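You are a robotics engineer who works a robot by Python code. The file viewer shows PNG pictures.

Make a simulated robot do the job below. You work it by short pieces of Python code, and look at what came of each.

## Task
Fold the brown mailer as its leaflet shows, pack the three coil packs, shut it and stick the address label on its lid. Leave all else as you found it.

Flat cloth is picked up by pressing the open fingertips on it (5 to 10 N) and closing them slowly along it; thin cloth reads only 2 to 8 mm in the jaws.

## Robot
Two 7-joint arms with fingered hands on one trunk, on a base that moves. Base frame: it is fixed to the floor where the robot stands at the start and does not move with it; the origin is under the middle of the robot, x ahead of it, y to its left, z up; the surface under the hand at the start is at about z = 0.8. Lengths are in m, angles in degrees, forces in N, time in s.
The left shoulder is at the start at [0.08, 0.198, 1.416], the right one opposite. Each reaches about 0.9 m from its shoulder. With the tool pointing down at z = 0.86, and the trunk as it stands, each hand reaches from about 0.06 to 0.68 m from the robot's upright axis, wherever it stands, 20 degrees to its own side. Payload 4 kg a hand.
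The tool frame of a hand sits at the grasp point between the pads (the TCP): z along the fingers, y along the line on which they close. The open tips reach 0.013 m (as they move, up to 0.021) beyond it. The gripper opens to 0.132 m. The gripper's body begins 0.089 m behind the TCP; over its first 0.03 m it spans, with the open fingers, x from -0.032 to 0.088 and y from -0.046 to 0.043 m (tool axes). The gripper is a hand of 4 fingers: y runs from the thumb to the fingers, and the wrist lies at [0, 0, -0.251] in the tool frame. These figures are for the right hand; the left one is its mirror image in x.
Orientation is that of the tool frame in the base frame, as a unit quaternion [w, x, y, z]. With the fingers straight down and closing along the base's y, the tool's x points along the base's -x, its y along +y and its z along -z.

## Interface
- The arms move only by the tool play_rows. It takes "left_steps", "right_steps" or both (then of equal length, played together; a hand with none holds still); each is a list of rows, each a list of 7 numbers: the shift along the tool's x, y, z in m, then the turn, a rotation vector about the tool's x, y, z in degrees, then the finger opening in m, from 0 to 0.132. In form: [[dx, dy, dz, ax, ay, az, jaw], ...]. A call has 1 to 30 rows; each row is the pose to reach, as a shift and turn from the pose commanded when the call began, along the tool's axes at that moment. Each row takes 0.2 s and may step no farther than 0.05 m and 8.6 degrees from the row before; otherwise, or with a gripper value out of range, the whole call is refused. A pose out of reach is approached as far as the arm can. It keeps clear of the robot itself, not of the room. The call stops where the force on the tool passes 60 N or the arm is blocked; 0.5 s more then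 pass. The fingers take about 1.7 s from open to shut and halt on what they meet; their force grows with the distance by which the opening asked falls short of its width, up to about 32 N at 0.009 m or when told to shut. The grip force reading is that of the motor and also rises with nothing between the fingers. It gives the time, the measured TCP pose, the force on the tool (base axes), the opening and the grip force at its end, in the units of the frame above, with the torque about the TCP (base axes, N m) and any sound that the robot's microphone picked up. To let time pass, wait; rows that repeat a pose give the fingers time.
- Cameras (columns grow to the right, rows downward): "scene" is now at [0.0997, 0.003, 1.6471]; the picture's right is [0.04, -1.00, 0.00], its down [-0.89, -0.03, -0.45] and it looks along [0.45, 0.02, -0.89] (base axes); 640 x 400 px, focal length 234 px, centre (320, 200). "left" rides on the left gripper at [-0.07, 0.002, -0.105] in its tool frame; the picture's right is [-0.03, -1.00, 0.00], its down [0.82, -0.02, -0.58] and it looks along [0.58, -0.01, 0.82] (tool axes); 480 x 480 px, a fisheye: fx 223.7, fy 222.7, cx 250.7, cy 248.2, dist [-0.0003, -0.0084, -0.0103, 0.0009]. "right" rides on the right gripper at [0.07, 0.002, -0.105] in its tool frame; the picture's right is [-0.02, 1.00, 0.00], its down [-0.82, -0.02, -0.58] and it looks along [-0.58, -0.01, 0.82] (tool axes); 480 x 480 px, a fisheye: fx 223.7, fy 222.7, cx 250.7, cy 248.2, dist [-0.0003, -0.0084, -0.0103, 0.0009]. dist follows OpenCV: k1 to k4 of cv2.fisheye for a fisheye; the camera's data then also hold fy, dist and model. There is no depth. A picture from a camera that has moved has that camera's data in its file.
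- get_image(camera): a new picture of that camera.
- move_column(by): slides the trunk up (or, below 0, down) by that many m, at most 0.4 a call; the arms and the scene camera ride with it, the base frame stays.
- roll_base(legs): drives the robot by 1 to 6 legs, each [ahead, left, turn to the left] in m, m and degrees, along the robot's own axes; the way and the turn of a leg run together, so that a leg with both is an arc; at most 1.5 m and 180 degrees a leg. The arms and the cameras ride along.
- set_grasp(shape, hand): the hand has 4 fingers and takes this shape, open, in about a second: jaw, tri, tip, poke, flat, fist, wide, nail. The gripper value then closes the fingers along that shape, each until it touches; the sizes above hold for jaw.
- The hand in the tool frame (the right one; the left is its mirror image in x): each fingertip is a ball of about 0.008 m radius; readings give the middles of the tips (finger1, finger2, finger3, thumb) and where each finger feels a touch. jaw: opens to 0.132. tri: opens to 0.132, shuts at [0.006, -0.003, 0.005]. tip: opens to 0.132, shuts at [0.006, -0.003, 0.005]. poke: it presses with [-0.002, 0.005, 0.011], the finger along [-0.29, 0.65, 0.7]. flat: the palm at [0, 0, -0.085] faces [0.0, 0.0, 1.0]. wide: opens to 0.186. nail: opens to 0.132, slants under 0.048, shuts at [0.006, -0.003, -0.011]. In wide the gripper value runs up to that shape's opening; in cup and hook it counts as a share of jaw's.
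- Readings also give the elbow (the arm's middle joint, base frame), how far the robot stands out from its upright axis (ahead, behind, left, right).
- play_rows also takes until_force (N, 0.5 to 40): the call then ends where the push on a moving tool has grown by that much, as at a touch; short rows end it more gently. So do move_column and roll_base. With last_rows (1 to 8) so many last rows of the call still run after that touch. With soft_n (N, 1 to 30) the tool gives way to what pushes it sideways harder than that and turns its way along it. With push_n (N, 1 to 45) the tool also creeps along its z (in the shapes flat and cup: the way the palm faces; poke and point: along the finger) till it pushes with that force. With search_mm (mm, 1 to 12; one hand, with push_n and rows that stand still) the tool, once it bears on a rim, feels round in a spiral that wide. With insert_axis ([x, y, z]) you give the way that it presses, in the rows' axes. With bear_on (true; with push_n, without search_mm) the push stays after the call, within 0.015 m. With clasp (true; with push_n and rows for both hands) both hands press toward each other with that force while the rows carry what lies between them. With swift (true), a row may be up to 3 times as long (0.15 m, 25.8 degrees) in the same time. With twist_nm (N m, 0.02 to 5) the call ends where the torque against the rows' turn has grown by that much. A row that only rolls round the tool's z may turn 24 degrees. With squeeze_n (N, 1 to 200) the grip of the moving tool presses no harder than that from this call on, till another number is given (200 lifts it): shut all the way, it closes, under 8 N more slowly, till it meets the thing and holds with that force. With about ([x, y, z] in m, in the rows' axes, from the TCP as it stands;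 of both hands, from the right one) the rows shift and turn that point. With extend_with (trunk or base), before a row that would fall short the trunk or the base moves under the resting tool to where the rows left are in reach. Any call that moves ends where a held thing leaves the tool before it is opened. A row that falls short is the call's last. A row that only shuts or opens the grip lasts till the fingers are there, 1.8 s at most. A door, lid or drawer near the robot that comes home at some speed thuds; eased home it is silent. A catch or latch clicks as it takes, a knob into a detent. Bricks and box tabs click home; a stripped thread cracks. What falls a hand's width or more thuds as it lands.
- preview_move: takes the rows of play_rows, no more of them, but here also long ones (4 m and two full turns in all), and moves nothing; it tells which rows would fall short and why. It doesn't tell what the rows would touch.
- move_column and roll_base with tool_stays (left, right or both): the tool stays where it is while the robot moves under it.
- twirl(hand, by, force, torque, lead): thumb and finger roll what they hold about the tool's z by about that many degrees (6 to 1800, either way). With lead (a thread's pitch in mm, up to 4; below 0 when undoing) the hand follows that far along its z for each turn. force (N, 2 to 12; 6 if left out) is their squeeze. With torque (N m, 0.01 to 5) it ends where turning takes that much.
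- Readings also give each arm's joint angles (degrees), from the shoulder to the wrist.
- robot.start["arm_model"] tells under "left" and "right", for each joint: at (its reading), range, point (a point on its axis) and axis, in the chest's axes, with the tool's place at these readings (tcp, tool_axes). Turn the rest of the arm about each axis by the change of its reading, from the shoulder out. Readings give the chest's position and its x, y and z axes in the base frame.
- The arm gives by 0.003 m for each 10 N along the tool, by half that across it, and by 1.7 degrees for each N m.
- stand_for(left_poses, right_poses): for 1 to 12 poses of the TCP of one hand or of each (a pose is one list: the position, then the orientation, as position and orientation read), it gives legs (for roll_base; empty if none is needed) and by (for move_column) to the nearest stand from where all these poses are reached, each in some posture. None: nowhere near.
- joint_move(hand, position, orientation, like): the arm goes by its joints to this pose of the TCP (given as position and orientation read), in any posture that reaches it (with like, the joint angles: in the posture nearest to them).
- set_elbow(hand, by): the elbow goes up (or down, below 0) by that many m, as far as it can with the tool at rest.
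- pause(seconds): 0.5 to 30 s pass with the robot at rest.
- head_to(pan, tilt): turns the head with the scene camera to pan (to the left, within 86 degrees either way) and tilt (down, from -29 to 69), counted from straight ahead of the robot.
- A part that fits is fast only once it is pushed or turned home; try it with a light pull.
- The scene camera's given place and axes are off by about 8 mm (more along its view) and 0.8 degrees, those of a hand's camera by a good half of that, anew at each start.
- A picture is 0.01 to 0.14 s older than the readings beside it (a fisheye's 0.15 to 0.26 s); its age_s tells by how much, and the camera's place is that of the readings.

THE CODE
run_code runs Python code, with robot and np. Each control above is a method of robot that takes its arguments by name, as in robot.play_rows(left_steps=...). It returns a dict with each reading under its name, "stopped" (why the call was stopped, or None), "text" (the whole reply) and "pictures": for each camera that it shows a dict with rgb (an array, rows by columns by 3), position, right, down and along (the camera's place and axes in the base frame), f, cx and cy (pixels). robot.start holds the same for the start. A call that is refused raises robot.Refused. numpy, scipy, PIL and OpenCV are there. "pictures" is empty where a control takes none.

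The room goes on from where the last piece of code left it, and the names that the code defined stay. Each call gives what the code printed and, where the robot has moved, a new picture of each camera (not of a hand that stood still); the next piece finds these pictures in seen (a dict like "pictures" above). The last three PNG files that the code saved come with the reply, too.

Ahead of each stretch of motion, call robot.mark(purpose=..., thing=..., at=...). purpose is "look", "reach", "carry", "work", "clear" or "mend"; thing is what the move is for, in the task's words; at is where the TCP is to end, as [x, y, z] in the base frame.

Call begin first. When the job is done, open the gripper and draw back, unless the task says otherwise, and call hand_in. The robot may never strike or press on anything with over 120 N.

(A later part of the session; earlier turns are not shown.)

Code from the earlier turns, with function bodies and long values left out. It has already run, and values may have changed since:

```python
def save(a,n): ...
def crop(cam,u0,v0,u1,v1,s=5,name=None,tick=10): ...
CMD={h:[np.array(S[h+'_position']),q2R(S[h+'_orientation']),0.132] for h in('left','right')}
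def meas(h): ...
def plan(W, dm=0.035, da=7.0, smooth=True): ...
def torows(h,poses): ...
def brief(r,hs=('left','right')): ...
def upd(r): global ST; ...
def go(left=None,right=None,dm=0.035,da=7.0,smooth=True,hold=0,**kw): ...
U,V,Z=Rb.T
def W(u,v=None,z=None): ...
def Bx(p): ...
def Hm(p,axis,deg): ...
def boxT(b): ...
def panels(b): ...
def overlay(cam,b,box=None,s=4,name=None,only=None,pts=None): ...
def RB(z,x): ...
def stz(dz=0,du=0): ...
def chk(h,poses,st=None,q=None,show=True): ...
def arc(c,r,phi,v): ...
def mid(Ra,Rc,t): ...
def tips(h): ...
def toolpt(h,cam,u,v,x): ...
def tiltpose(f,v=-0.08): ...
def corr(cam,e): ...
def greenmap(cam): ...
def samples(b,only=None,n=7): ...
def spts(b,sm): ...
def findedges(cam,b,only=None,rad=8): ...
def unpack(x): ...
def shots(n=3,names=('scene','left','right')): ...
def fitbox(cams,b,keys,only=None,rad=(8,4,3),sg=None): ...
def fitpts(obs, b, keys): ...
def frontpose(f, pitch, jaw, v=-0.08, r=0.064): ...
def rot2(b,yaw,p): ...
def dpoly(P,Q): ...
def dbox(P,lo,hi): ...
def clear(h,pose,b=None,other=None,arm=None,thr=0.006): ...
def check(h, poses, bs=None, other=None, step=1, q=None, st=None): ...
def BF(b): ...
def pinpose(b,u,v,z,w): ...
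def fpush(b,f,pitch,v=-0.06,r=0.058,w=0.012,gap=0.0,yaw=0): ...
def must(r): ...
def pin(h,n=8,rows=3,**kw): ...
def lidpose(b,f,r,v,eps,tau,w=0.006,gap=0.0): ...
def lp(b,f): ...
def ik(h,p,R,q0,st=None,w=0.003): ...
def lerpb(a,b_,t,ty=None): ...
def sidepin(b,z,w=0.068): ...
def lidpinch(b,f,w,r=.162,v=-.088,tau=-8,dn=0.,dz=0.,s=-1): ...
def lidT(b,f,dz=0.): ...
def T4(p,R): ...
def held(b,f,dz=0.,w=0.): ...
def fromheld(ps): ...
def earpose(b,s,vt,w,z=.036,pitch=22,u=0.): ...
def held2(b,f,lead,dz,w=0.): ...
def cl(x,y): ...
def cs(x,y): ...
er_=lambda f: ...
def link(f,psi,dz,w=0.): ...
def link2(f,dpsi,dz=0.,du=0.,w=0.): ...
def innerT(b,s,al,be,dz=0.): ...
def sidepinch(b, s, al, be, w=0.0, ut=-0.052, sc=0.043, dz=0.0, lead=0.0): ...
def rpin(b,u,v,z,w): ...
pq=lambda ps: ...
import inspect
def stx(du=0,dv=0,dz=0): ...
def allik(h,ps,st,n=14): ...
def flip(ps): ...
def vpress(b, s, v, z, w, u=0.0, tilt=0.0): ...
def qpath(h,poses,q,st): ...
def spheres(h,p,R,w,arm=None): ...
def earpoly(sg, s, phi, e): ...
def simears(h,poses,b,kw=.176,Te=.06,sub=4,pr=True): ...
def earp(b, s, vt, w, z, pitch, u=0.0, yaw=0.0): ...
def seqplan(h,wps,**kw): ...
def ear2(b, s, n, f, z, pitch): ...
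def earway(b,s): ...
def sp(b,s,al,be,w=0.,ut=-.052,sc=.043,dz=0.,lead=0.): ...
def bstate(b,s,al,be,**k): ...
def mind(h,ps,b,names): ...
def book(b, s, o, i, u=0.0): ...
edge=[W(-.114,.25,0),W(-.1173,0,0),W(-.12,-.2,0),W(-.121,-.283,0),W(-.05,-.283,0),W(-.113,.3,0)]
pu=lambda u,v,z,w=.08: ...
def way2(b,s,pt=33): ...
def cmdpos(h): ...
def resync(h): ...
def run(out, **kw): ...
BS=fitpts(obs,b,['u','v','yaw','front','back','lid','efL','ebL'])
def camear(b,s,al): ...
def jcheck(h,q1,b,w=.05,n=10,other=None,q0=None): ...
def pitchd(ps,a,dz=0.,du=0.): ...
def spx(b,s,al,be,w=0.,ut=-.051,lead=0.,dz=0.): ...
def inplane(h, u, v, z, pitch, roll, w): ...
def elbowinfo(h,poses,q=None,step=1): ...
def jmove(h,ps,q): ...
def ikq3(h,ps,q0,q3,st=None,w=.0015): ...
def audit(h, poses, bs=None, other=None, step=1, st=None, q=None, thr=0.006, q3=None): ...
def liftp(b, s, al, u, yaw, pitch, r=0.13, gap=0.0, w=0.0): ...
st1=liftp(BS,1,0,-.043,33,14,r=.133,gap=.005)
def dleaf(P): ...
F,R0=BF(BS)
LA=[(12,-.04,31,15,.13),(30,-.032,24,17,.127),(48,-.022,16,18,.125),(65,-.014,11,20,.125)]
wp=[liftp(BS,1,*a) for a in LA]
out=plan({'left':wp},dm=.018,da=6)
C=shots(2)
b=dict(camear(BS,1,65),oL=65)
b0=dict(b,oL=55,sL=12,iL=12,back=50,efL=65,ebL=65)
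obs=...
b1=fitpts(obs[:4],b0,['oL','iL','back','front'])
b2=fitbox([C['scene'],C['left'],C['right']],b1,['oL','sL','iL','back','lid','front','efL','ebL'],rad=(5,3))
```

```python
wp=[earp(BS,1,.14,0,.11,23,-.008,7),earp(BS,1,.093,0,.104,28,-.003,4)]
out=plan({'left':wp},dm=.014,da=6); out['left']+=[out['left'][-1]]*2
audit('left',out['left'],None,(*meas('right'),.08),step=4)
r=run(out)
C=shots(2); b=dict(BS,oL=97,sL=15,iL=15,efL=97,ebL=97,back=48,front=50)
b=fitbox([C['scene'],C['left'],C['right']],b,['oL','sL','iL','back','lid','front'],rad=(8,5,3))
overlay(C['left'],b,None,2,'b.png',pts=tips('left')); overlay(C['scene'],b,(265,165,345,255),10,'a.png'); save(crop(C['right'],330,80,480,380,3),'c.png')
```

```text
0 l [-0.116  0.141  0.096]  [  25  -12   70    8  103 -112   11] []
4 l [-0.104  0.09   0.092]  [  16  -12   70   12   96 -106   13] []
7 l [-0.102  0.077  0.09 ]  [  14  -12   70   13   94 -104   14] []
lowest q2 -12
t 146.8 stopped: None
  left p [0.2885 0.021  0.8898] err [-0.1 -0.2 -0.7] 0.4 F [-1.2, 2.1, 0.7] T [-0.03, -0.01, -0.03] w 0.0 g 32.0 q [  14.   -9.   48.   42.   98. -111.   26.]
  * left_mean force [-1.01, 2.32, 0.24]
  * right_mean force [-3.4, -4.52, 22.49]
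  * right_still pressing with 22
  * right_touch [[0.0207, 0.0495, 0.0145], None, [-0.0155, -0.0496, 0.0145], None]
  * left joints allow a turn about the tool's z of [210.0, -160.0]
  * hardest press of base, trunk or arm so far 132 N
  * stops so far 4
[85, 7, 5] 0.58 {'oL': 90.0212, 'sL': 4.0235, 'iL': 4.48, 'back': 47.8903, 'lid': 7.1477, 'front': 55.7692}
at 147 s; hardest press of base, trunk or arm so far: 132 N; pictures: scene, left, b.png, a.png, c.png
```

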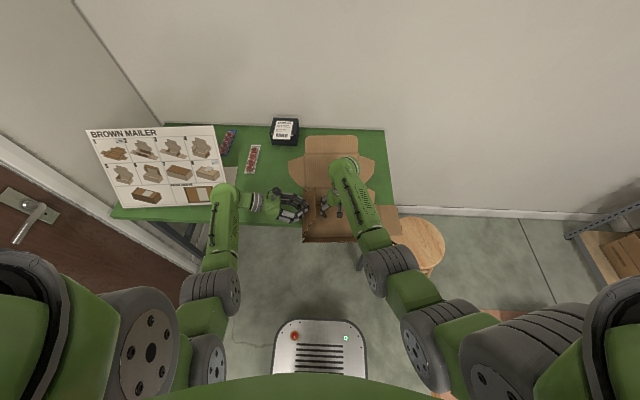

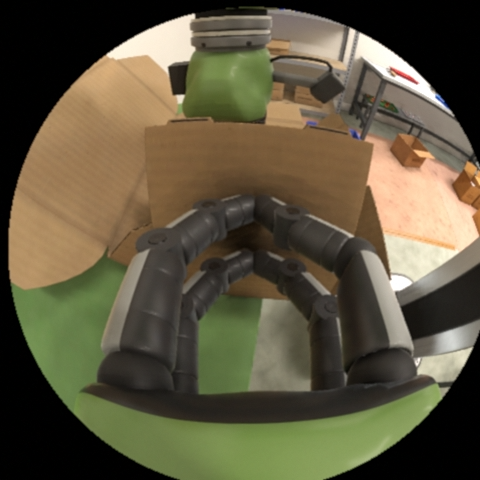

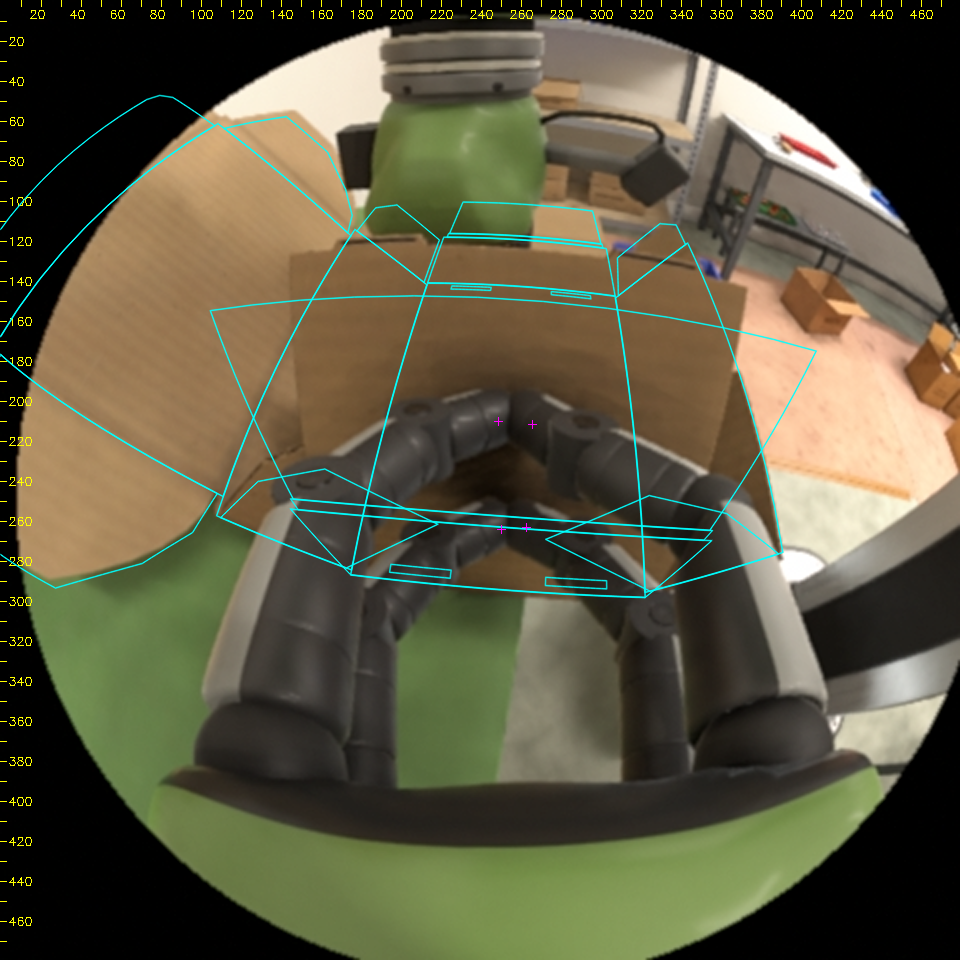

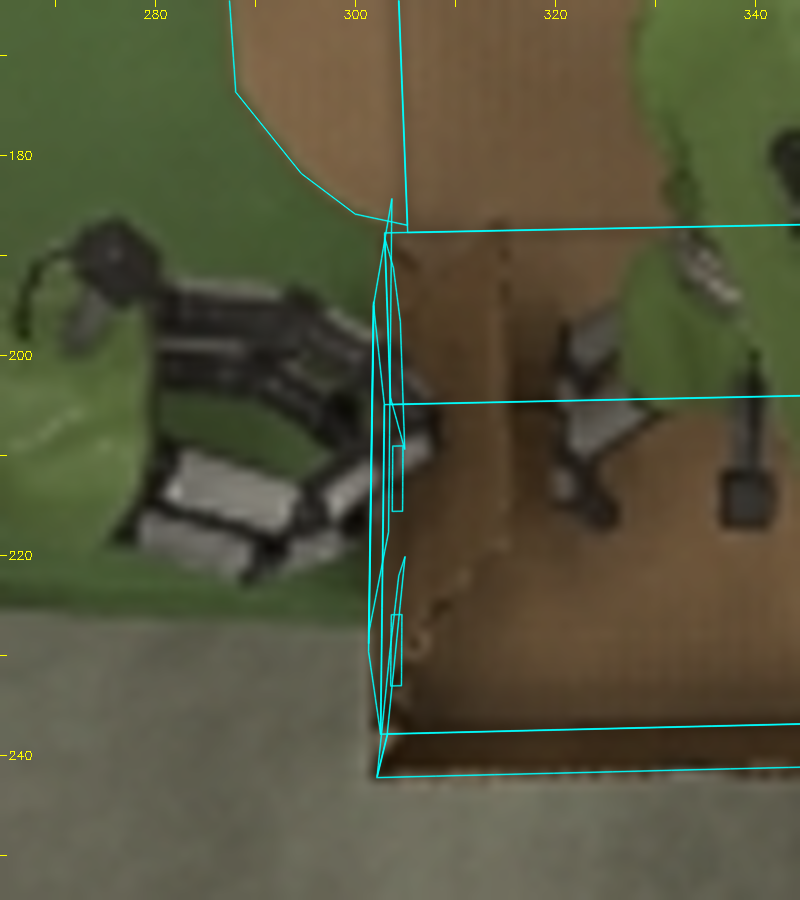

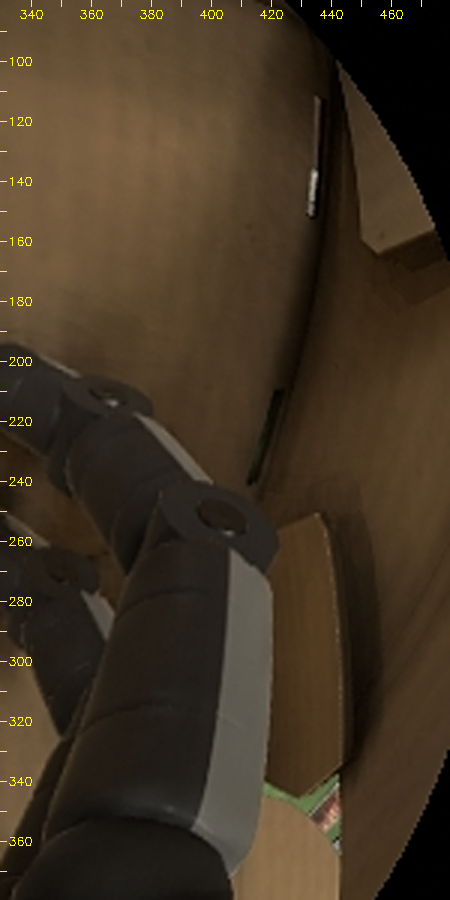

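```python
b=fitpts([(C['left'],'iL',2,145,126),(C['left'],'iL',1,372,143),(C['scene'],'iL',2,314.5,186),(C['scene'],'iL',1,315,218.5)],dict(b,oL=100,sL=17,iL=17),['oL','iL'])
BR=dict(BS,oL=48,sL=5,iL=5,efL=57,ebL=57,back=53,front=54)
def wide2(b,s,n,f,z,pitch):
    n=np.array(n);f=np.array(f); d=f-n; m=(n+f)/2
    return earp(b,s,m[1],min(.186,np.linalg.norm(d)-.016),z,pitch,m[0],np.degrees(np.arctan2(d[1],d[0])))
def sqway(b,s,pt=27,z=.049):
    return [wide2(b,s,(-.15,.175),(.048,.22),.075,pt+5),wide2(b,s,(-.135,.15),(.063,.195),z+.003,pt),wide2(b,s,(-.095,.145),(.103,.19),z,pt),wide2(b,s,(-.075,.143),(.124,.185),z,pt),wide2(b,s,(-.075,.14),(.127,.15),z,pt),wide2(b,s,(-.098,.13),(.104,.13),z,pt),wide2(b,s,(-.10,.097),(.102,.097),z,pt),wide2(b,s,(-.093,.095),(.095,.095),z,pt)]
SW=sqway(BR,-1)
LP=pinpose(BR,.035,.015,.017,.10)
audit('right',SW,None,LP,q=np.array([30,20,40,30,100,-130,30.]))
PS=seqplan('right',SW,dm=.012,da=5); res=simears('right',PS,BR,kw=.17,Te=.06)
```

```text
[-0.2  1.1  0.3 -0.9  0.5  0.2  0.7  0.6] {'oL': 95.9733, 'iL': 11.0836}
0 r [-0.127 -0.227  0.053]  [  34    4   58    2   90 -117    5] []
1 r [-0.114 -0.199  0.03 ]  [  31   14   43    2   93 -113   -1] []
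2 r [-0.074 -0.192  0.027]  [  28   30   23    2   92 -108   -5] []
3 r [-0.054 -0.187  0.027]  [  26   44   -2   14   92 -107   -4] []
4 r [-0.054 -0.168  0.027] e1.1 [  23   51  -12   19   90 -110   -4] []
5 r [-0.079 -0.154  0.027] e0.3 [  22   49  -12   19   91 -114   -3] []
6 r [-0.083 -0.122  0.027]  [  18   37   11    7   92 -111   -4] []
7 r [-0.083 -0.124  0.029]  [  18   37   12    7   92 -111   -4] []
lowest q2 4
1 [-0.047 -0.186  0.043] 0.186 [54. -8.] tipb 29 [53.  0.] tipb 54 []
2 [-0.042 -0.177  0.035] 0.186 [54. -8.] distb 19 [53.  0.] tipb 42 []
3 [-0.036 -0.17   0.031] 0.186 [54. -8.] distb 11 [53.  0.] tipa 33 []
4 [-0.029 -0.166  0.029] 0.186 [54. -8.] distb 3 [53.  0.] tipb 25 []
5 [-0.017 -0.165  0.028] 0.186 [69. -7.] midb -1 [53.  0.] tipb 16 []
6 [-0.003 -0.165  0.027] 0.186 [73.  8.] midb -0 [53.  0.] tipb 8 []
7 [ 0.01  -0.164  0.027] 0.186 [71. 22.] midb -0 [53.  0.] tipb 7 []
8 [ 0.023 -0.162  0.027] 0.186 [66. 36.] midb -0 [53.  0.] distb 14 []
9 [ 0.026 -0.154  0.027] 0.186 [66. 40.] midb -0 [53.  0.] distb 9 []
10 [ 0.026 -0.143  0.027] 0.186 [63. 45.] midb -0 [53.  0.] midb 1 []
11 [ 0.019 -0.136  0.027] 0.186 [63. 44.] midb -0 [70.  2.] midb -1 []
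12 [ 0.007 -0.13   0.027] 0.186 [73. 33.] proxb -0 [78. 15.] proxb -1 []
13 [ 0.001 -0.121  0.027] 0.186 [72. 38.] proxb -0 [72. 36.] proxb -0 []
14 [ 0.    -0.105  0.027] 0.186 [71. 51.] proxb -0 [70. 51.] proxb -0 ['front/dist -0', 'back/dist -0']
15 [ 0.001 -0.094  0.027] 0.186 [84. 51.] proxb -0 [82. 51.] proxb -0 ['front/mid 0', 'back/mid 0', 'dR/mid 5']
16 [ 0.001 -0.096  0.029] 0.172 [91. 40.] proxb -0 [88. 42.] proxb -0 ['front/mid 2', 'back/mid 2', 'dR/mid 4']
at 147 s; hardest press of base, trunk or arm so far: 132 N; pictures: none, as the robot has not moved
```

```python
def up_(ps,dz): return (ps[0]+Z*dz,ps[1],ps[2])
wl1=[earp(BS,1,.145,0,.122,30,-.003,4),earp(BS,1,.172,0.01,.158,36,0,4),earp(BS,1,.165,.02,.19,46,.003,4)]
o1=plan({'left':wl1},dm=.022,da=7); audit('left',o1['left'],None,(*meas('right'),.08),step=3)
old={h:list(CMD[h]) for h in CMD}; CMD['left']=list(o1['left'][-1]); CMD['right'][0]=cmdpos('right')
LP=pinpose(BR,.035,.015,.017,.10); H=wide2(BR,-1,(-.15,.2),(.048,.245),.085,33); H=(H[0],H[1],.132)
F,R0=BF(BR); Rr=CMD['right'][1]
wl=[(F(.01,.115,.17),mid(wl1[-1][1],LP[1],.45),.05),(F(.025,.05,.135),mid(wl1[-1][1],LP[1],.9),.09),up_(LP,.06)]
wr=[(meas('right')[0]+Z*.055-V*.035,mid(Rr,H[1],.08),.08),(F(-.005,-.17,.12),mid(Rr,H[1],.55),.11),up_(H,.05)]
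o2=plan({'left':wl,'right':wr},dm=.03,da=7.5); print(len(o2['left']))
audit('left',o2['left'],BR,o2['right'],step=4,thr=.01,q=np.array([14,-9,48,42,98,-111,26.])); audit('right',o2['right'],BR,step=4,thr=.01)
for h in CMD: CMD[h]=old[h]
audit('right',SW,None,st=stx(dz=-.05),q=np.array([30,20,40,30,100,-130,30.]))
```

```text
0 l [-0.104  0.098  0.094]  [  16  -12   70   14   95 -108   15] []
3 l [-0.105  0.148  0.125]  [  22  -13   70   25   96 -120   27] []
6 l [-0.101  0.153  0.181]  [  17  -15   70   47   94 -133   51] []
lowest q2 -15
20
0 l [-0.1    0.142  0.18 ]  [  15  -13   70   46   93 -135   47] []
4 l [-0.091  0.099  0.173]  [   3   -5   70   38   83 -138   30] []
8 l [-0.081  0.06   0.16 ]  [  -8    1   70   30   67 -133    9] []
12 l [-0.07   0.025  0.137]  [ -18    5   70   21   47 -121  -15] []
16 l [-0.061  0.002  0.106]  [ -22   11   70    6   36 -106  -26] []
19 l [-0.057 -0.011  0.077]  [-24  16  64   2  30 -98 -32] []
lowest q2 -13
0 r [-0.062 -0.049  0.019]  [-17   9  64   2  27 -89 -45] ['table/tip 5', 'base/tip 2']
4 r [-0.061 -0.072  0.062]  [ -13    5   70    8   35 -101  -40] []
8 r [-0.068 -0.122  0.097]  [  -1    5   70   13   54 -117  -25] []
12 r [-0.083 -0.195  0.12 ]  [  15    8   70    6   73 -126  -10] []
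16 r [-0.103 -0.235  0.119]  [  28    8   68    2   87 -128    5] []
19 r [-0.126 -0.253  0.113]  [  36    0   70    3   95 -128   16] []
lowest q2 0
0 r [-0.127 -0.227  0.053]  [  34   -4   70    6   96 -125   16] []
1 r [-0.114 -0.199  0.03 ]  [  31    3   60    2   97 -119    9] []
2 r [-0.074 -0.192  0.027]  [  28   15   47    2   96 -115    7] []
3 r [-0.054 -0.187  0.027]  [  26   24   38    2   95 -113    5] []
4 r [-0.054 -0.168  0.027]  [  23   38   19    3   94 -117    3] []
5 r [-0.079 -0.154  0.027]  [  22   28   33    2   96 -121    5] []
6 r [-0.083 -0.122  0.027]  [  18   20   41    2   96 -118    6] []
7 r [-0.083 -0.124  0.029]  [  18   20   42    2   96 -118    7] []
lowest q2 -4
at 147 s; hardest press of base, trunk or arm so far: 132 N; pictures: scene
```

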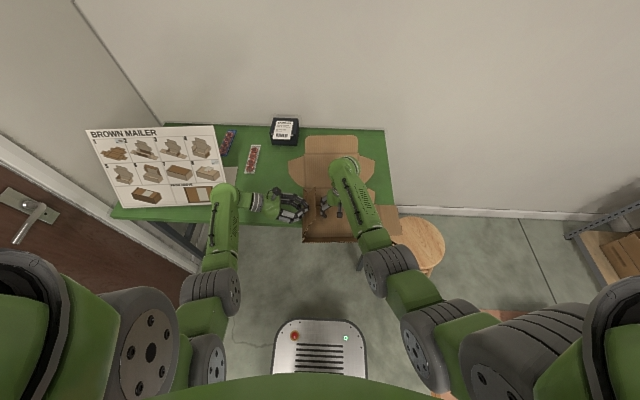

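```python
robot.mark(purpose='clear',thing='mailer left side wall',at=list(wl1[-1][0])); r=must(run(o1))
CMD['right'][0]=cmdpos('right'); pr=meas('right')[0]
wl=[(F(.004,.145,.178),mid(wl1[-1][1],LP[1],.1),.03)]+wl; wr=[(pr+Z*.012,Rr,.08)]+wr
o2=plan({'left':wl,'right':wr},dm=.03,da=7.5)
t=robot.preview_move(left_steps=torows('left',o2['left']),right_steps=torows('right',o2['right']))['text']; print(len(o2['left']),t[:200])
if 'fall short' not in t:
    robot.mark(purpose='reach',thing='mailer base and right ears',at=list(LP[0])); r=must(run(o2))
    C=shots(2); b=fitbox([C['scene'],C['left'],C['right']],BR,['u','v','yaw','oL','iL','back','lid','front'],rad=(8,5,3))
    overlay(C['scene'],b,(230,130,430,280),5,'a.png'); overlay(C['left'],b,None,2,'b.png'); overlay(C['right'],b,None,2,'c.png')
```

```text
t 148.7 stopped: None
  left p [0.2729 0.0975 0.9809] err [ 1.5  2.6 -0.2] 0.7 F [0.1, 0.4, 0.6] T [0.01, 0.01, -0.01] w 0.0203 g 0.1 q [  17.  -16.   71.   47.   94. -132.   51.]
  * right_still pressing with 22
  * right_touch [[0.0207, 0.0494, 0.0143], None, [-0.0149, -0.05, 0.0134], None]
  * left joints allow a turn about the tool's z of [250.0, -130.0]
  * hardest press of base, trunk or arm so far 132 N
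  * stops so far 4
20 every row is in reach
left fingertips at the last pose, as now bent (base frame): [[0.342, -0.076, 0.872], [0.376, -0.065, 0.872], [0.365, -0.03, 0.872], [0.331, -0.041, 0.872]]
right fingertips at th
t 153.8 stopped: None
  left p [ 0.3532 -0.0544  0.876 ] err [ 0.1 -0.7 -1. ] 0.4 F [0.7, -0.6, 0.2] T [0.02, 0.01, -0.03] w 0.0997 g 0.0 q [ -24.   20.   28.   52.   43. -124.  -18.]
  right p [ 0.3425 -0.3039  0.9143] err [0.1 1.1 1.5] 0.3 F [0.4, 0.1, 0.6] T [0.03, 0.0, -0.03] w 0.1316 g 0.1 q [  36.   -3.   65.   18.  101. -135.   26.]
  * left joints allow a turn about the tool's z of [150.0, -200.0]
  * right joints allow a turn about the tool's z of [150.0, -230.0]
  * hardest press of base, trunk or arm so far 132 N
  * stops so far 4
[80, 10, 15] 0.5 {'u': -0.0924, 'v': -0.0259, 'yaw': 3.2718, 'oL': 47.4808, 'iL': -4.7056, 'back': 50.3027, 'lid': 3.9659, 'front': 54.0}
at 154 s; hardest press of base, trunk or arm so far: 132 N; pictures: scene, right, left, a.png, b.png, c.png
```

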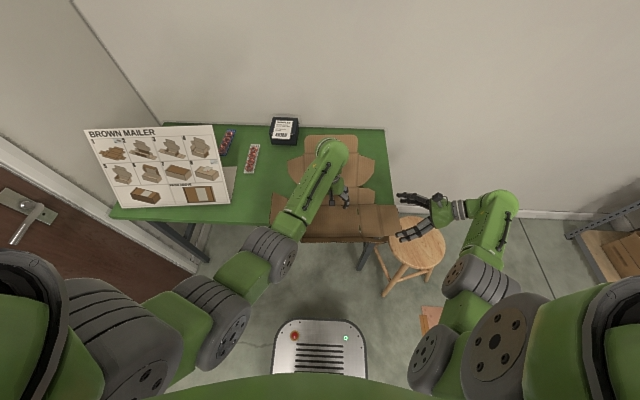

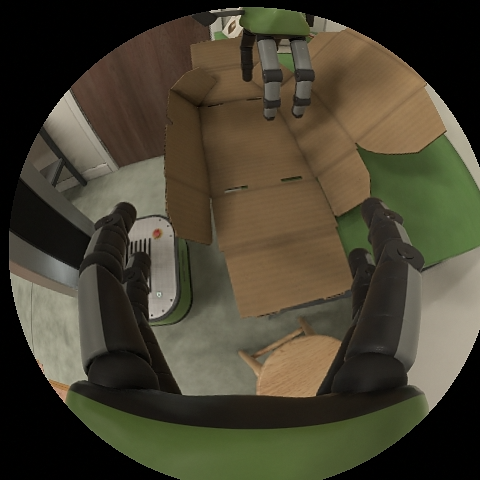

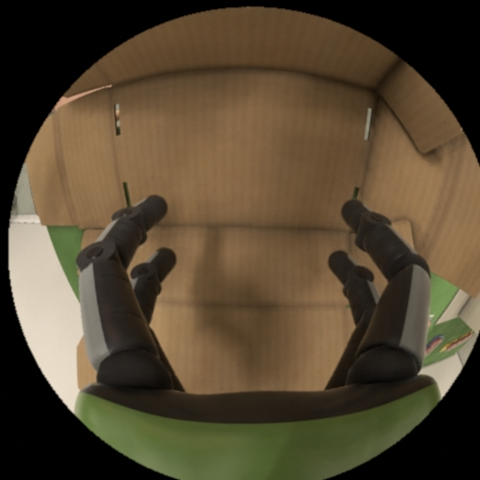

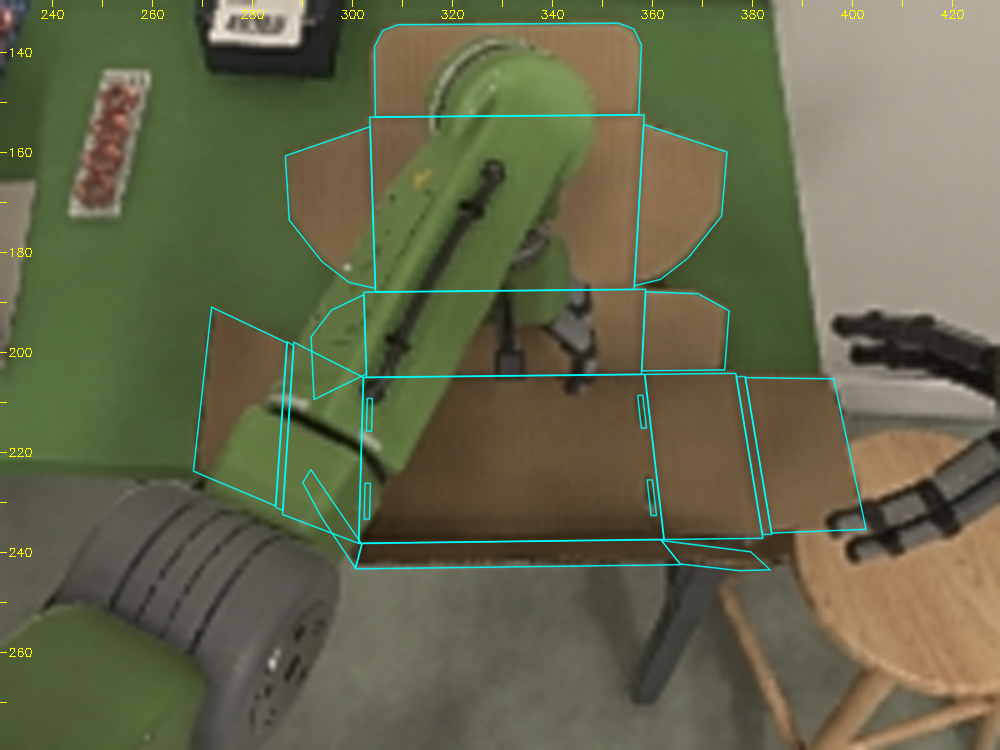

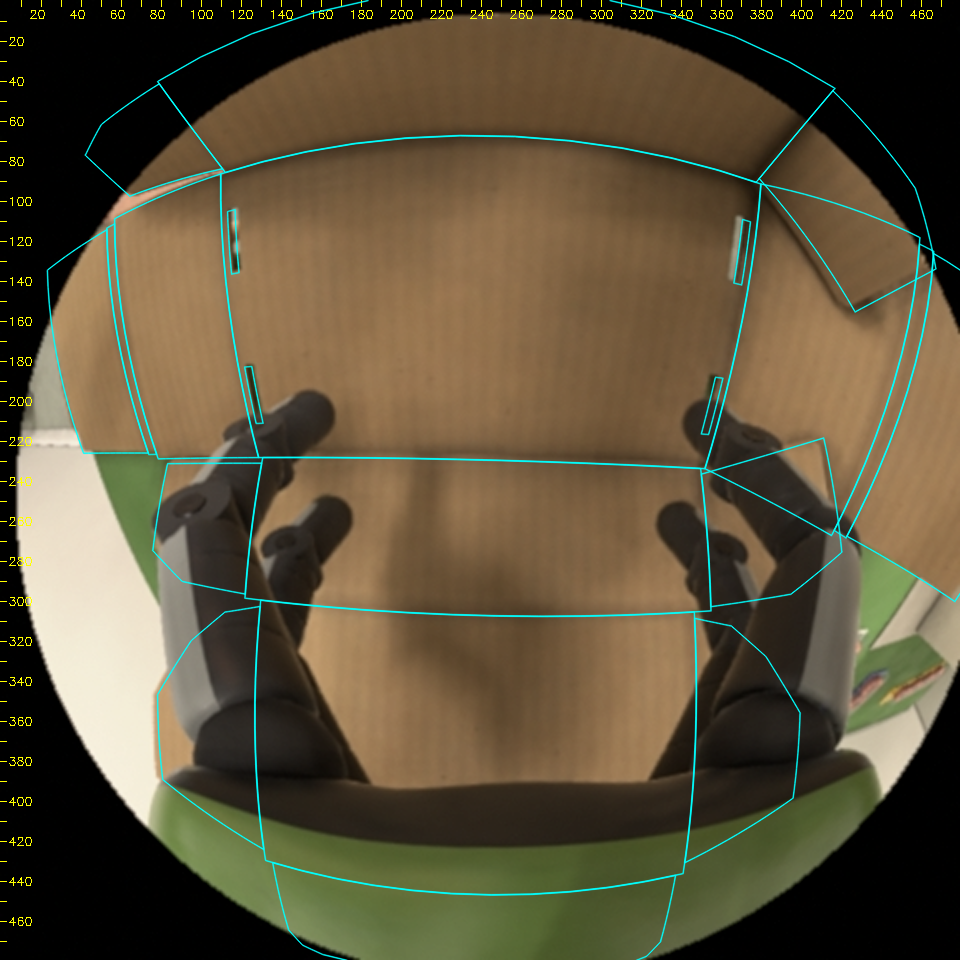

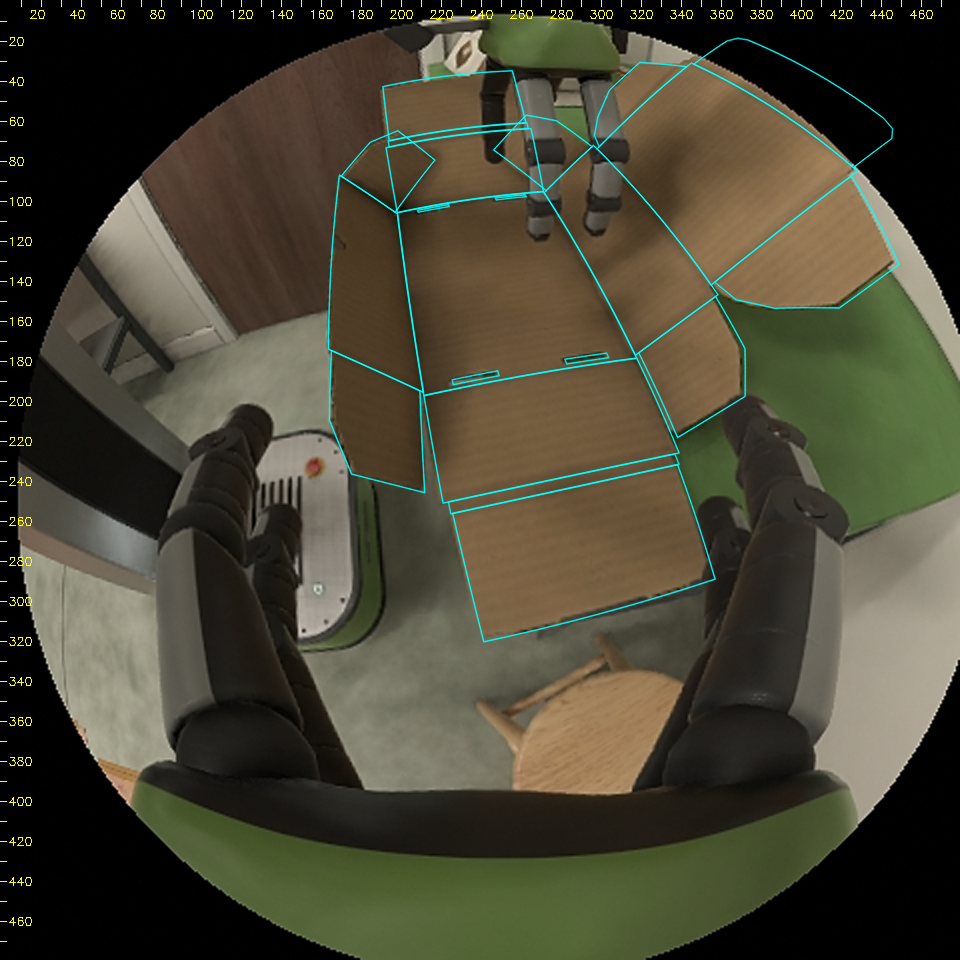

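```python
BS=dict(b,sL=2,iL=0); F,R0=BF(BS)
r=upd(robot.move_column(by=-.05)); resync('left'); resync('right'); brief(r)
LP=pinpose(BS,.037,.015,.0175,.10)
must(go(left=[LP],dm=.012)); robot.mark(purpose='work',thing='mailer base',at=list(LP[0])); pin('left',25)
robot.mark(purpose='reach',thing='mailer front and back walls',at=list(SW[-1][0]))
r=upd(robot.set_grasp(shape='wide',hand='right')); CMD['right'][2]=.186; brief(r,['right']); print(r['right_fingertips'])
C=shots(2); P_,r_,n_=spheres('right',*meas('right'),.186)
overlay(C['right'],BS,None,2,'c.png',pts=P_[:40]); overlay(C['scene'],BS,(340,150,480,280),7,'a.png',pts=P_[:40]);
```

```text
t 155.0 stopped: None
  left p [ 0.3533 -0.0551  0.8265] err [-0.3 -0.8  0.6] 0.0 F [-0.6, 0.9, 0.5] T [0.0, -0.05, -0.02] w 0.0997 g 0.0 q [ -24.   20.   26.   53.   43. -124.  -18.]
  right p [ 0.3421 -0.304   0.8641] err [-1.   0.2 -0.5] 0.0 F [-0.2, -0.8, 0.2] T [-0.03, 0.03, -0.01] w 0.1316 g 0.1 q [  36.   -3.   63.   19.  101. -135.   26.]
  * hardest press of base, trunk or arm so far 132 N
  * stops so far 4
t 155.7 stopped: None
  left p [ 0.3542 -0.0505  0.8184] err [1.3 1.2 0.9] 0.3 F [-0.1, -0.1, 1.3] T [-0.02, -0.03, 0.02] w 0.0997 g 0.0 q [ -24.   21.   24.   54.   42. -121.  -21.]
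  * left joints allow a turn about the tool's z of [150.0, -200.0]
  * hardest press of base, trunk or arm so far 132 N
  * stops so far 4
t 156.8 stopped: None
  left p [ 0.3545 -0.0534  0.8159] err [-0.1 -0.  10.7] 0.0 F [-6.6, -1.9, 22.7] T [0.13, 0.19, -0.02] w 0.0978 g 0.1 q [ -24.   22.   23.   53.   41. -120.  -22.]
  * left_mean force [-4.83, 0.0, 15.53]
  * left_still pressing with 25
  * left_touch [[-0.0211, 0.0607, 0.0126], [0.0152, 0.0611, 0.0132], [0.0164, -0.0613, 0.0132], [-0.0207, -0.0637, 0.0128]]
  * right_mean force [-0.11, 0.07, -0.47]
  * left joints allow a turn about the tool's z of [150.0, -200.0]
  * hardest press of base, trunk or arm so far 132 N
  * stops so far 4
t 157.7 stopped: None
  right p [ 0.3414 -0.3046  0.8637] err [-1.7 -0.4 -0.9] 0.2 F [-0.2, 0.3, -0.4] T [-0.01, -0.02, 0.02] w 0.186 g 0.0 q [  36.   -2.   63.   19.  101. -134.   26.]
  * left_still pressing with 25
  * left_touch [[-0.0205, 0.061, 0.0148], None, [0.0162, -0.0617, 0.0123], [-0.0206, -0.0618, 0.0126]]
  * hardest press of base, trunk or arm so far 132 N
  * stops so far 4
[[0.0185, 0.1022, -0.0119], [-0.0178, 0.1023, -0.0124], [-0.0178, -0.1025, -0.0116], [0.0189, -0.1008, -0.014]]
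at 158 s; hardest press of base, trunk or arm so far: 132 N; pictures: scene, right, left, c.png, a.png
```

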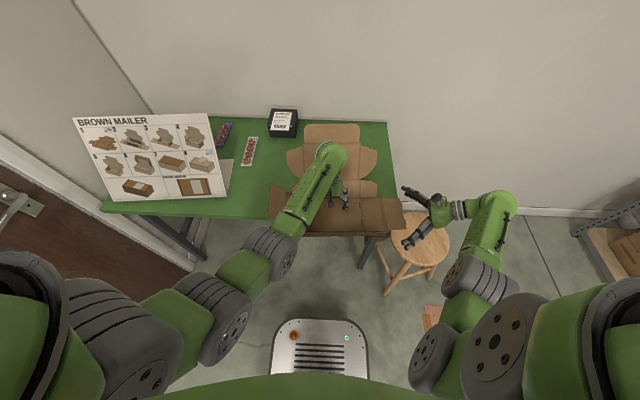

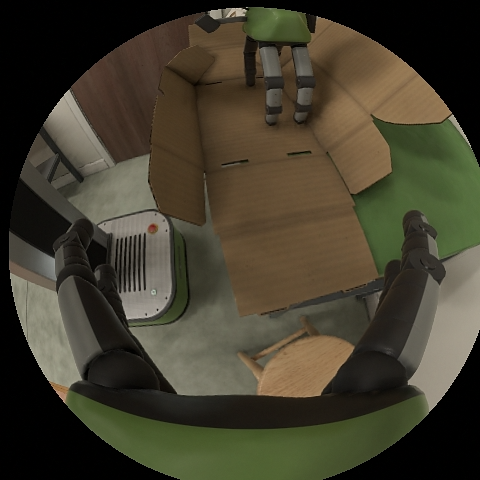

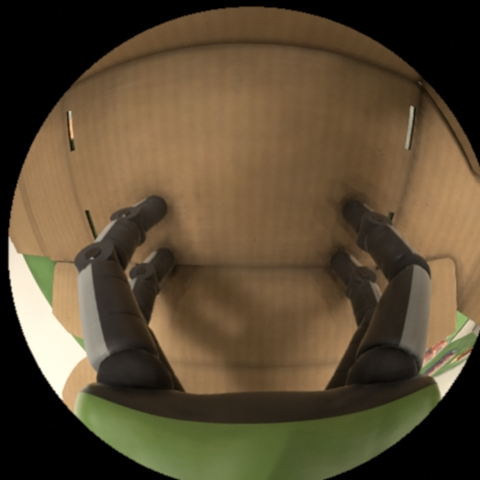

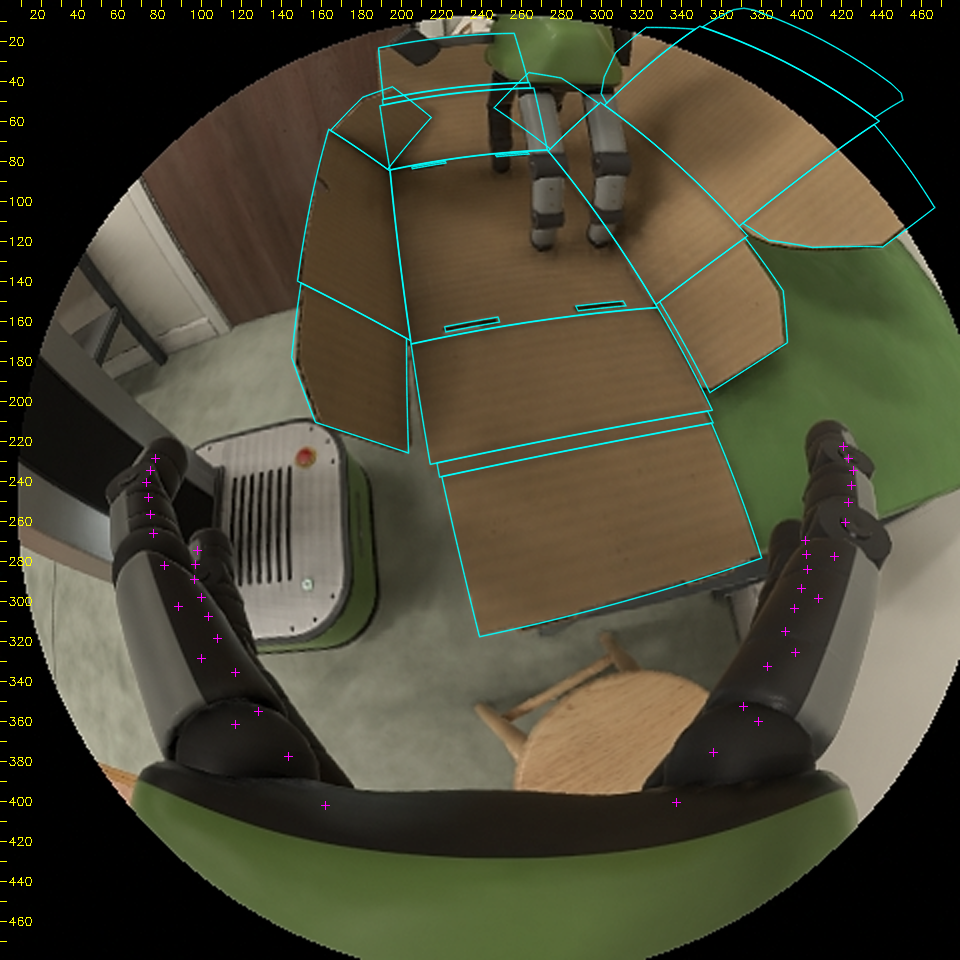

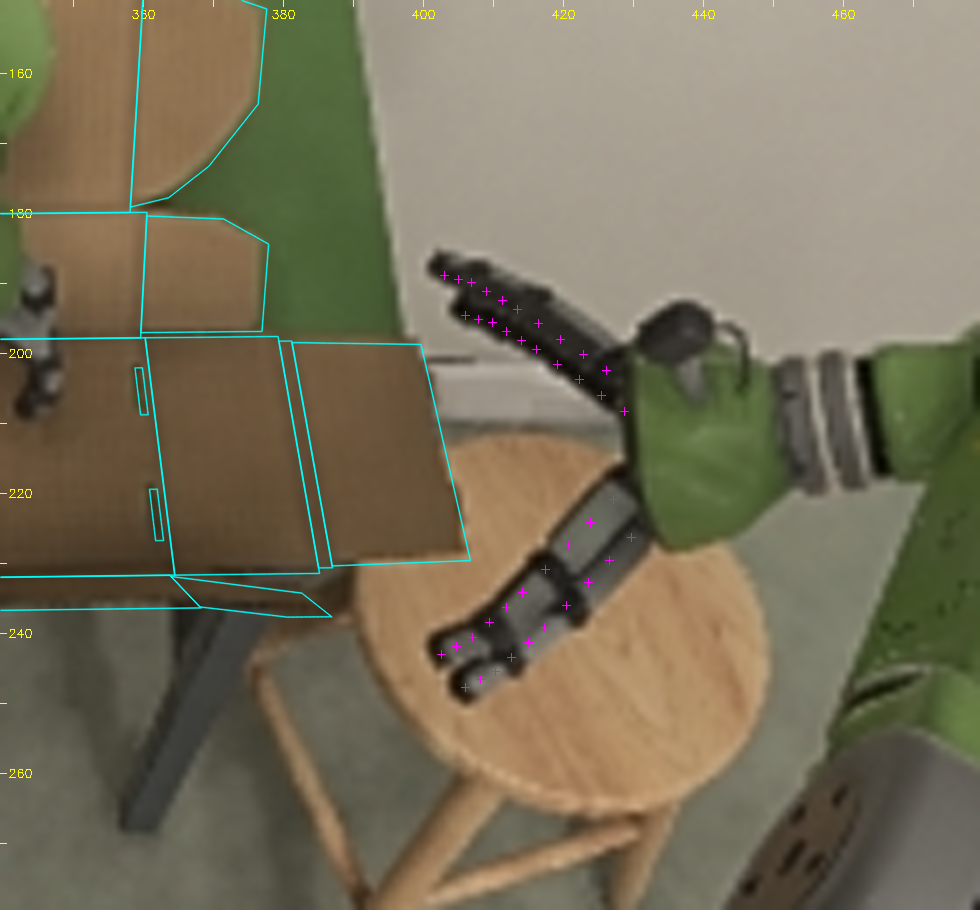

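```python
src=inspect.getsource(spheres).replace("[x,sy*.033,-.085]","[x,sy*.037,-.082]").replace("[.040,.052,.062,.067,.074]","[.040,.052,.062,.069,.077]"); exec(src)
def sqway(b,s):
    return [wide2(b,s,(-.138,.155),(.06,.2),.052,32),wide2(b,s,(-.10,.147),(.098,.192),.047,32),wide2(b,s,(-.074,.145),(.125,.185),.046,32),wide2(b,s,(-.073,.145),(.129,.15),.046,31),wide2(b,s,(-.088,.138),(.114,.138),.047,29),wide2(b,s,(-.099,.125),(.103,.125),.048,27),wide2(b,s,(-.10,.104),(.102,.104),.049,25),wide2(b,s,(-.09,.1),(.092,.1),.049,25),wide2(b,s,(-.083,.097),(.085,.097),.049,25)]
SW=sqway(BS,-1); resync('right')
PS=seqplan('right',[tuple(CMD['right'])]+SW,dm=.012,da=5); res=simears('right',PS,BS,kw=.17,Te=.06)
print(robot.preview_move(right_steps=torows('right',SW))['text'][:300])
```

```text
1 [-0.045 -0.212  0.055] 0.186 [54. -8.] tipb 46 [50.  0.] tipb 76 []
2 [-0.045 -0.202  0.046] 0.186 [54. -8.] tipb 35 [50.  0.] tipb 64 []
3 [-0.043 -0.192  0.039] 0.186 [54. -8.] tipb 27 [50.  0.] tipb 54 []
4 [-0.041 -0.184  0.034] 0.186 [54. -8.] tipb 20 [50.  0.] tipb 46 []
5 [-0.039 -0.177  0.03 ] 0.186 [54. -8.] distb 15 [50.  0.] tipb 39 []
6 [-0.034 -0.172  0.028] 0.186 [54. -8.] distb 8 [50.  0.] tipb 31 []
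7 [-0.022 -0.17   0.026] 0.186 [61. -8.] distb -0 [50.  0.] tipb 22 []
8 [-0.008 -0.169  0.025] 0.186 [73. -0.] midb -0 [50.  0.] tipb 13 []
9 [ 0.005 -0.167  0.025] 0.186 [73. 15.] midb -0 [50.  0.] tipb 7 []
10 [ 0.019 -0.167  0.024] 0.186 [65. 32.] midb -0 [50.  0.] tipb 11 []
11 [ 0.026 -0.163  0.024] 0.186 [65. 38.] midb -0 [50.  0.] distb 12 ['oR/tip 6']
12 [ 0.028 -0.154  0.024] 0.186 [64. 41.] midb -0 [50.  0.] distb 7 ['oR/tip 5']
13 [ 0.028 -0.146  0.024] 0.186 [63. 42.] midb -0 [50.  0.] midb 1 ['oR/tip 4']
14 [ 0.019 -0.139  0.024] 0.186 [64. 40.] midb -0 [69.  0.] midb -1 []
15 [ 0.009 -0.132  0.025] 0.186 [64. 39.] proxb -0 [73. 17.] proxb -1 []
16 [ 0.002 -0.123  0.026] 0.186 [72. 35.] proxb -0 [69. 35.] proxb -0 []
17 [ 0.001 -0.11   0.027] 0.186 [70. 47.] proxb -0 [65. 49.] proxb -0 ['front/dist 2', 'back/tip 0']
18 [ 0.001 -0.1    0.027] 0.186 [75. 50.] proxb -0 [73. 50.] proxb -0 ['front/dist -0', 'back/dist -0']
19 [ 0.001 -0.102  0.03 ] 0.169 [83. 43.] proxb -0 [81. 43.] proxb -0 ['front/dist -0', 'back/dist -0']
20 [ 0.001 -0.103  0.032] 0.152 [90. 33.] proxb -0 [88. 34.] proxb -0 ['front/dist 0', 'back/dist 0']
every row is in reach
right fingertips at the last pose, as now bent (base frame): [[0.451, -0.149, 0.853], [0.456, -0.164, 0.82], [0.26, -0.222, 0.821], [0.257, -0.209, 0.855]]
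at 158 s; hardest press of base, trunk or arm so far: 132 N; pictures: scene
```

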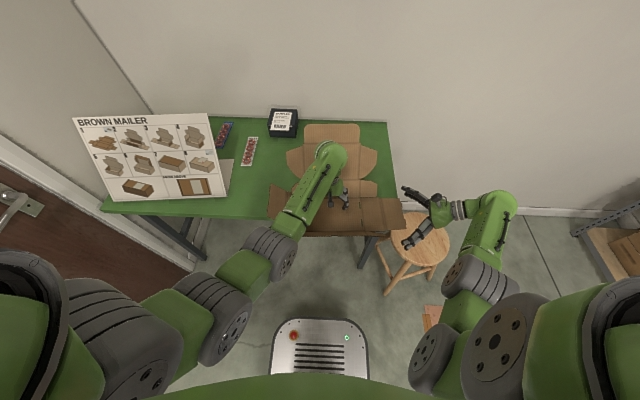

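```python
out=plan({'right':SW[:4]},dm=.016,da=5); robot.mark(purpose='work',thing='mailer right ears',at=list(SW[3][0])); r=run(out)
C=shots(2); b=fitbox([C['scene'],C['left'],C['right']],dict(BS,front=66,efR=38),['u','v','yaw','back','front','efR'],rad=(6,4,3))
overlay(C['right'],b,None,2,'c.png',pts=tips('right')); overlay(C['scene'],b,(260,120,440,260),5,'a.png');
```

```text
t 160.2 stopped: None
  right p [ 0.3881 -0.2096  0.8253] err [-2.6 -1.6  1.4] 0.2 F [-0.1, -1.4, 0.5] T [0.03, 0.04, 0.13] w 0.1845 g 0.2 q [  22.   27.   28.   14.   94. -122.   12.]
  * left_still pressing with 25
  * left_touch [[-0.0213, 0.0587, 0.0142], [0.0148, 0.0502, 0.0142], [0.0156, -0.0542, 0.0141], None]
  * right_touch [None, None, None, [0.0174, -0.0819, -0.0356]]
  * right joints allow a turn about the tool's z of [160.0, -190.0]
  * hardest press of base, trunk or arm so far 132 N
  * stops so far 4
[55, 11, 2] 0.67 {'u': -0.0919, 'v': -0.027, 'yaw': 3.6089, 'back': 49.1501, 'front': 66.0, 'efR': 38.0}
at 160 s; hardest press of base, trunk or arm so far: 132 N; pictures: scene, right, left, c.png, a.png
```

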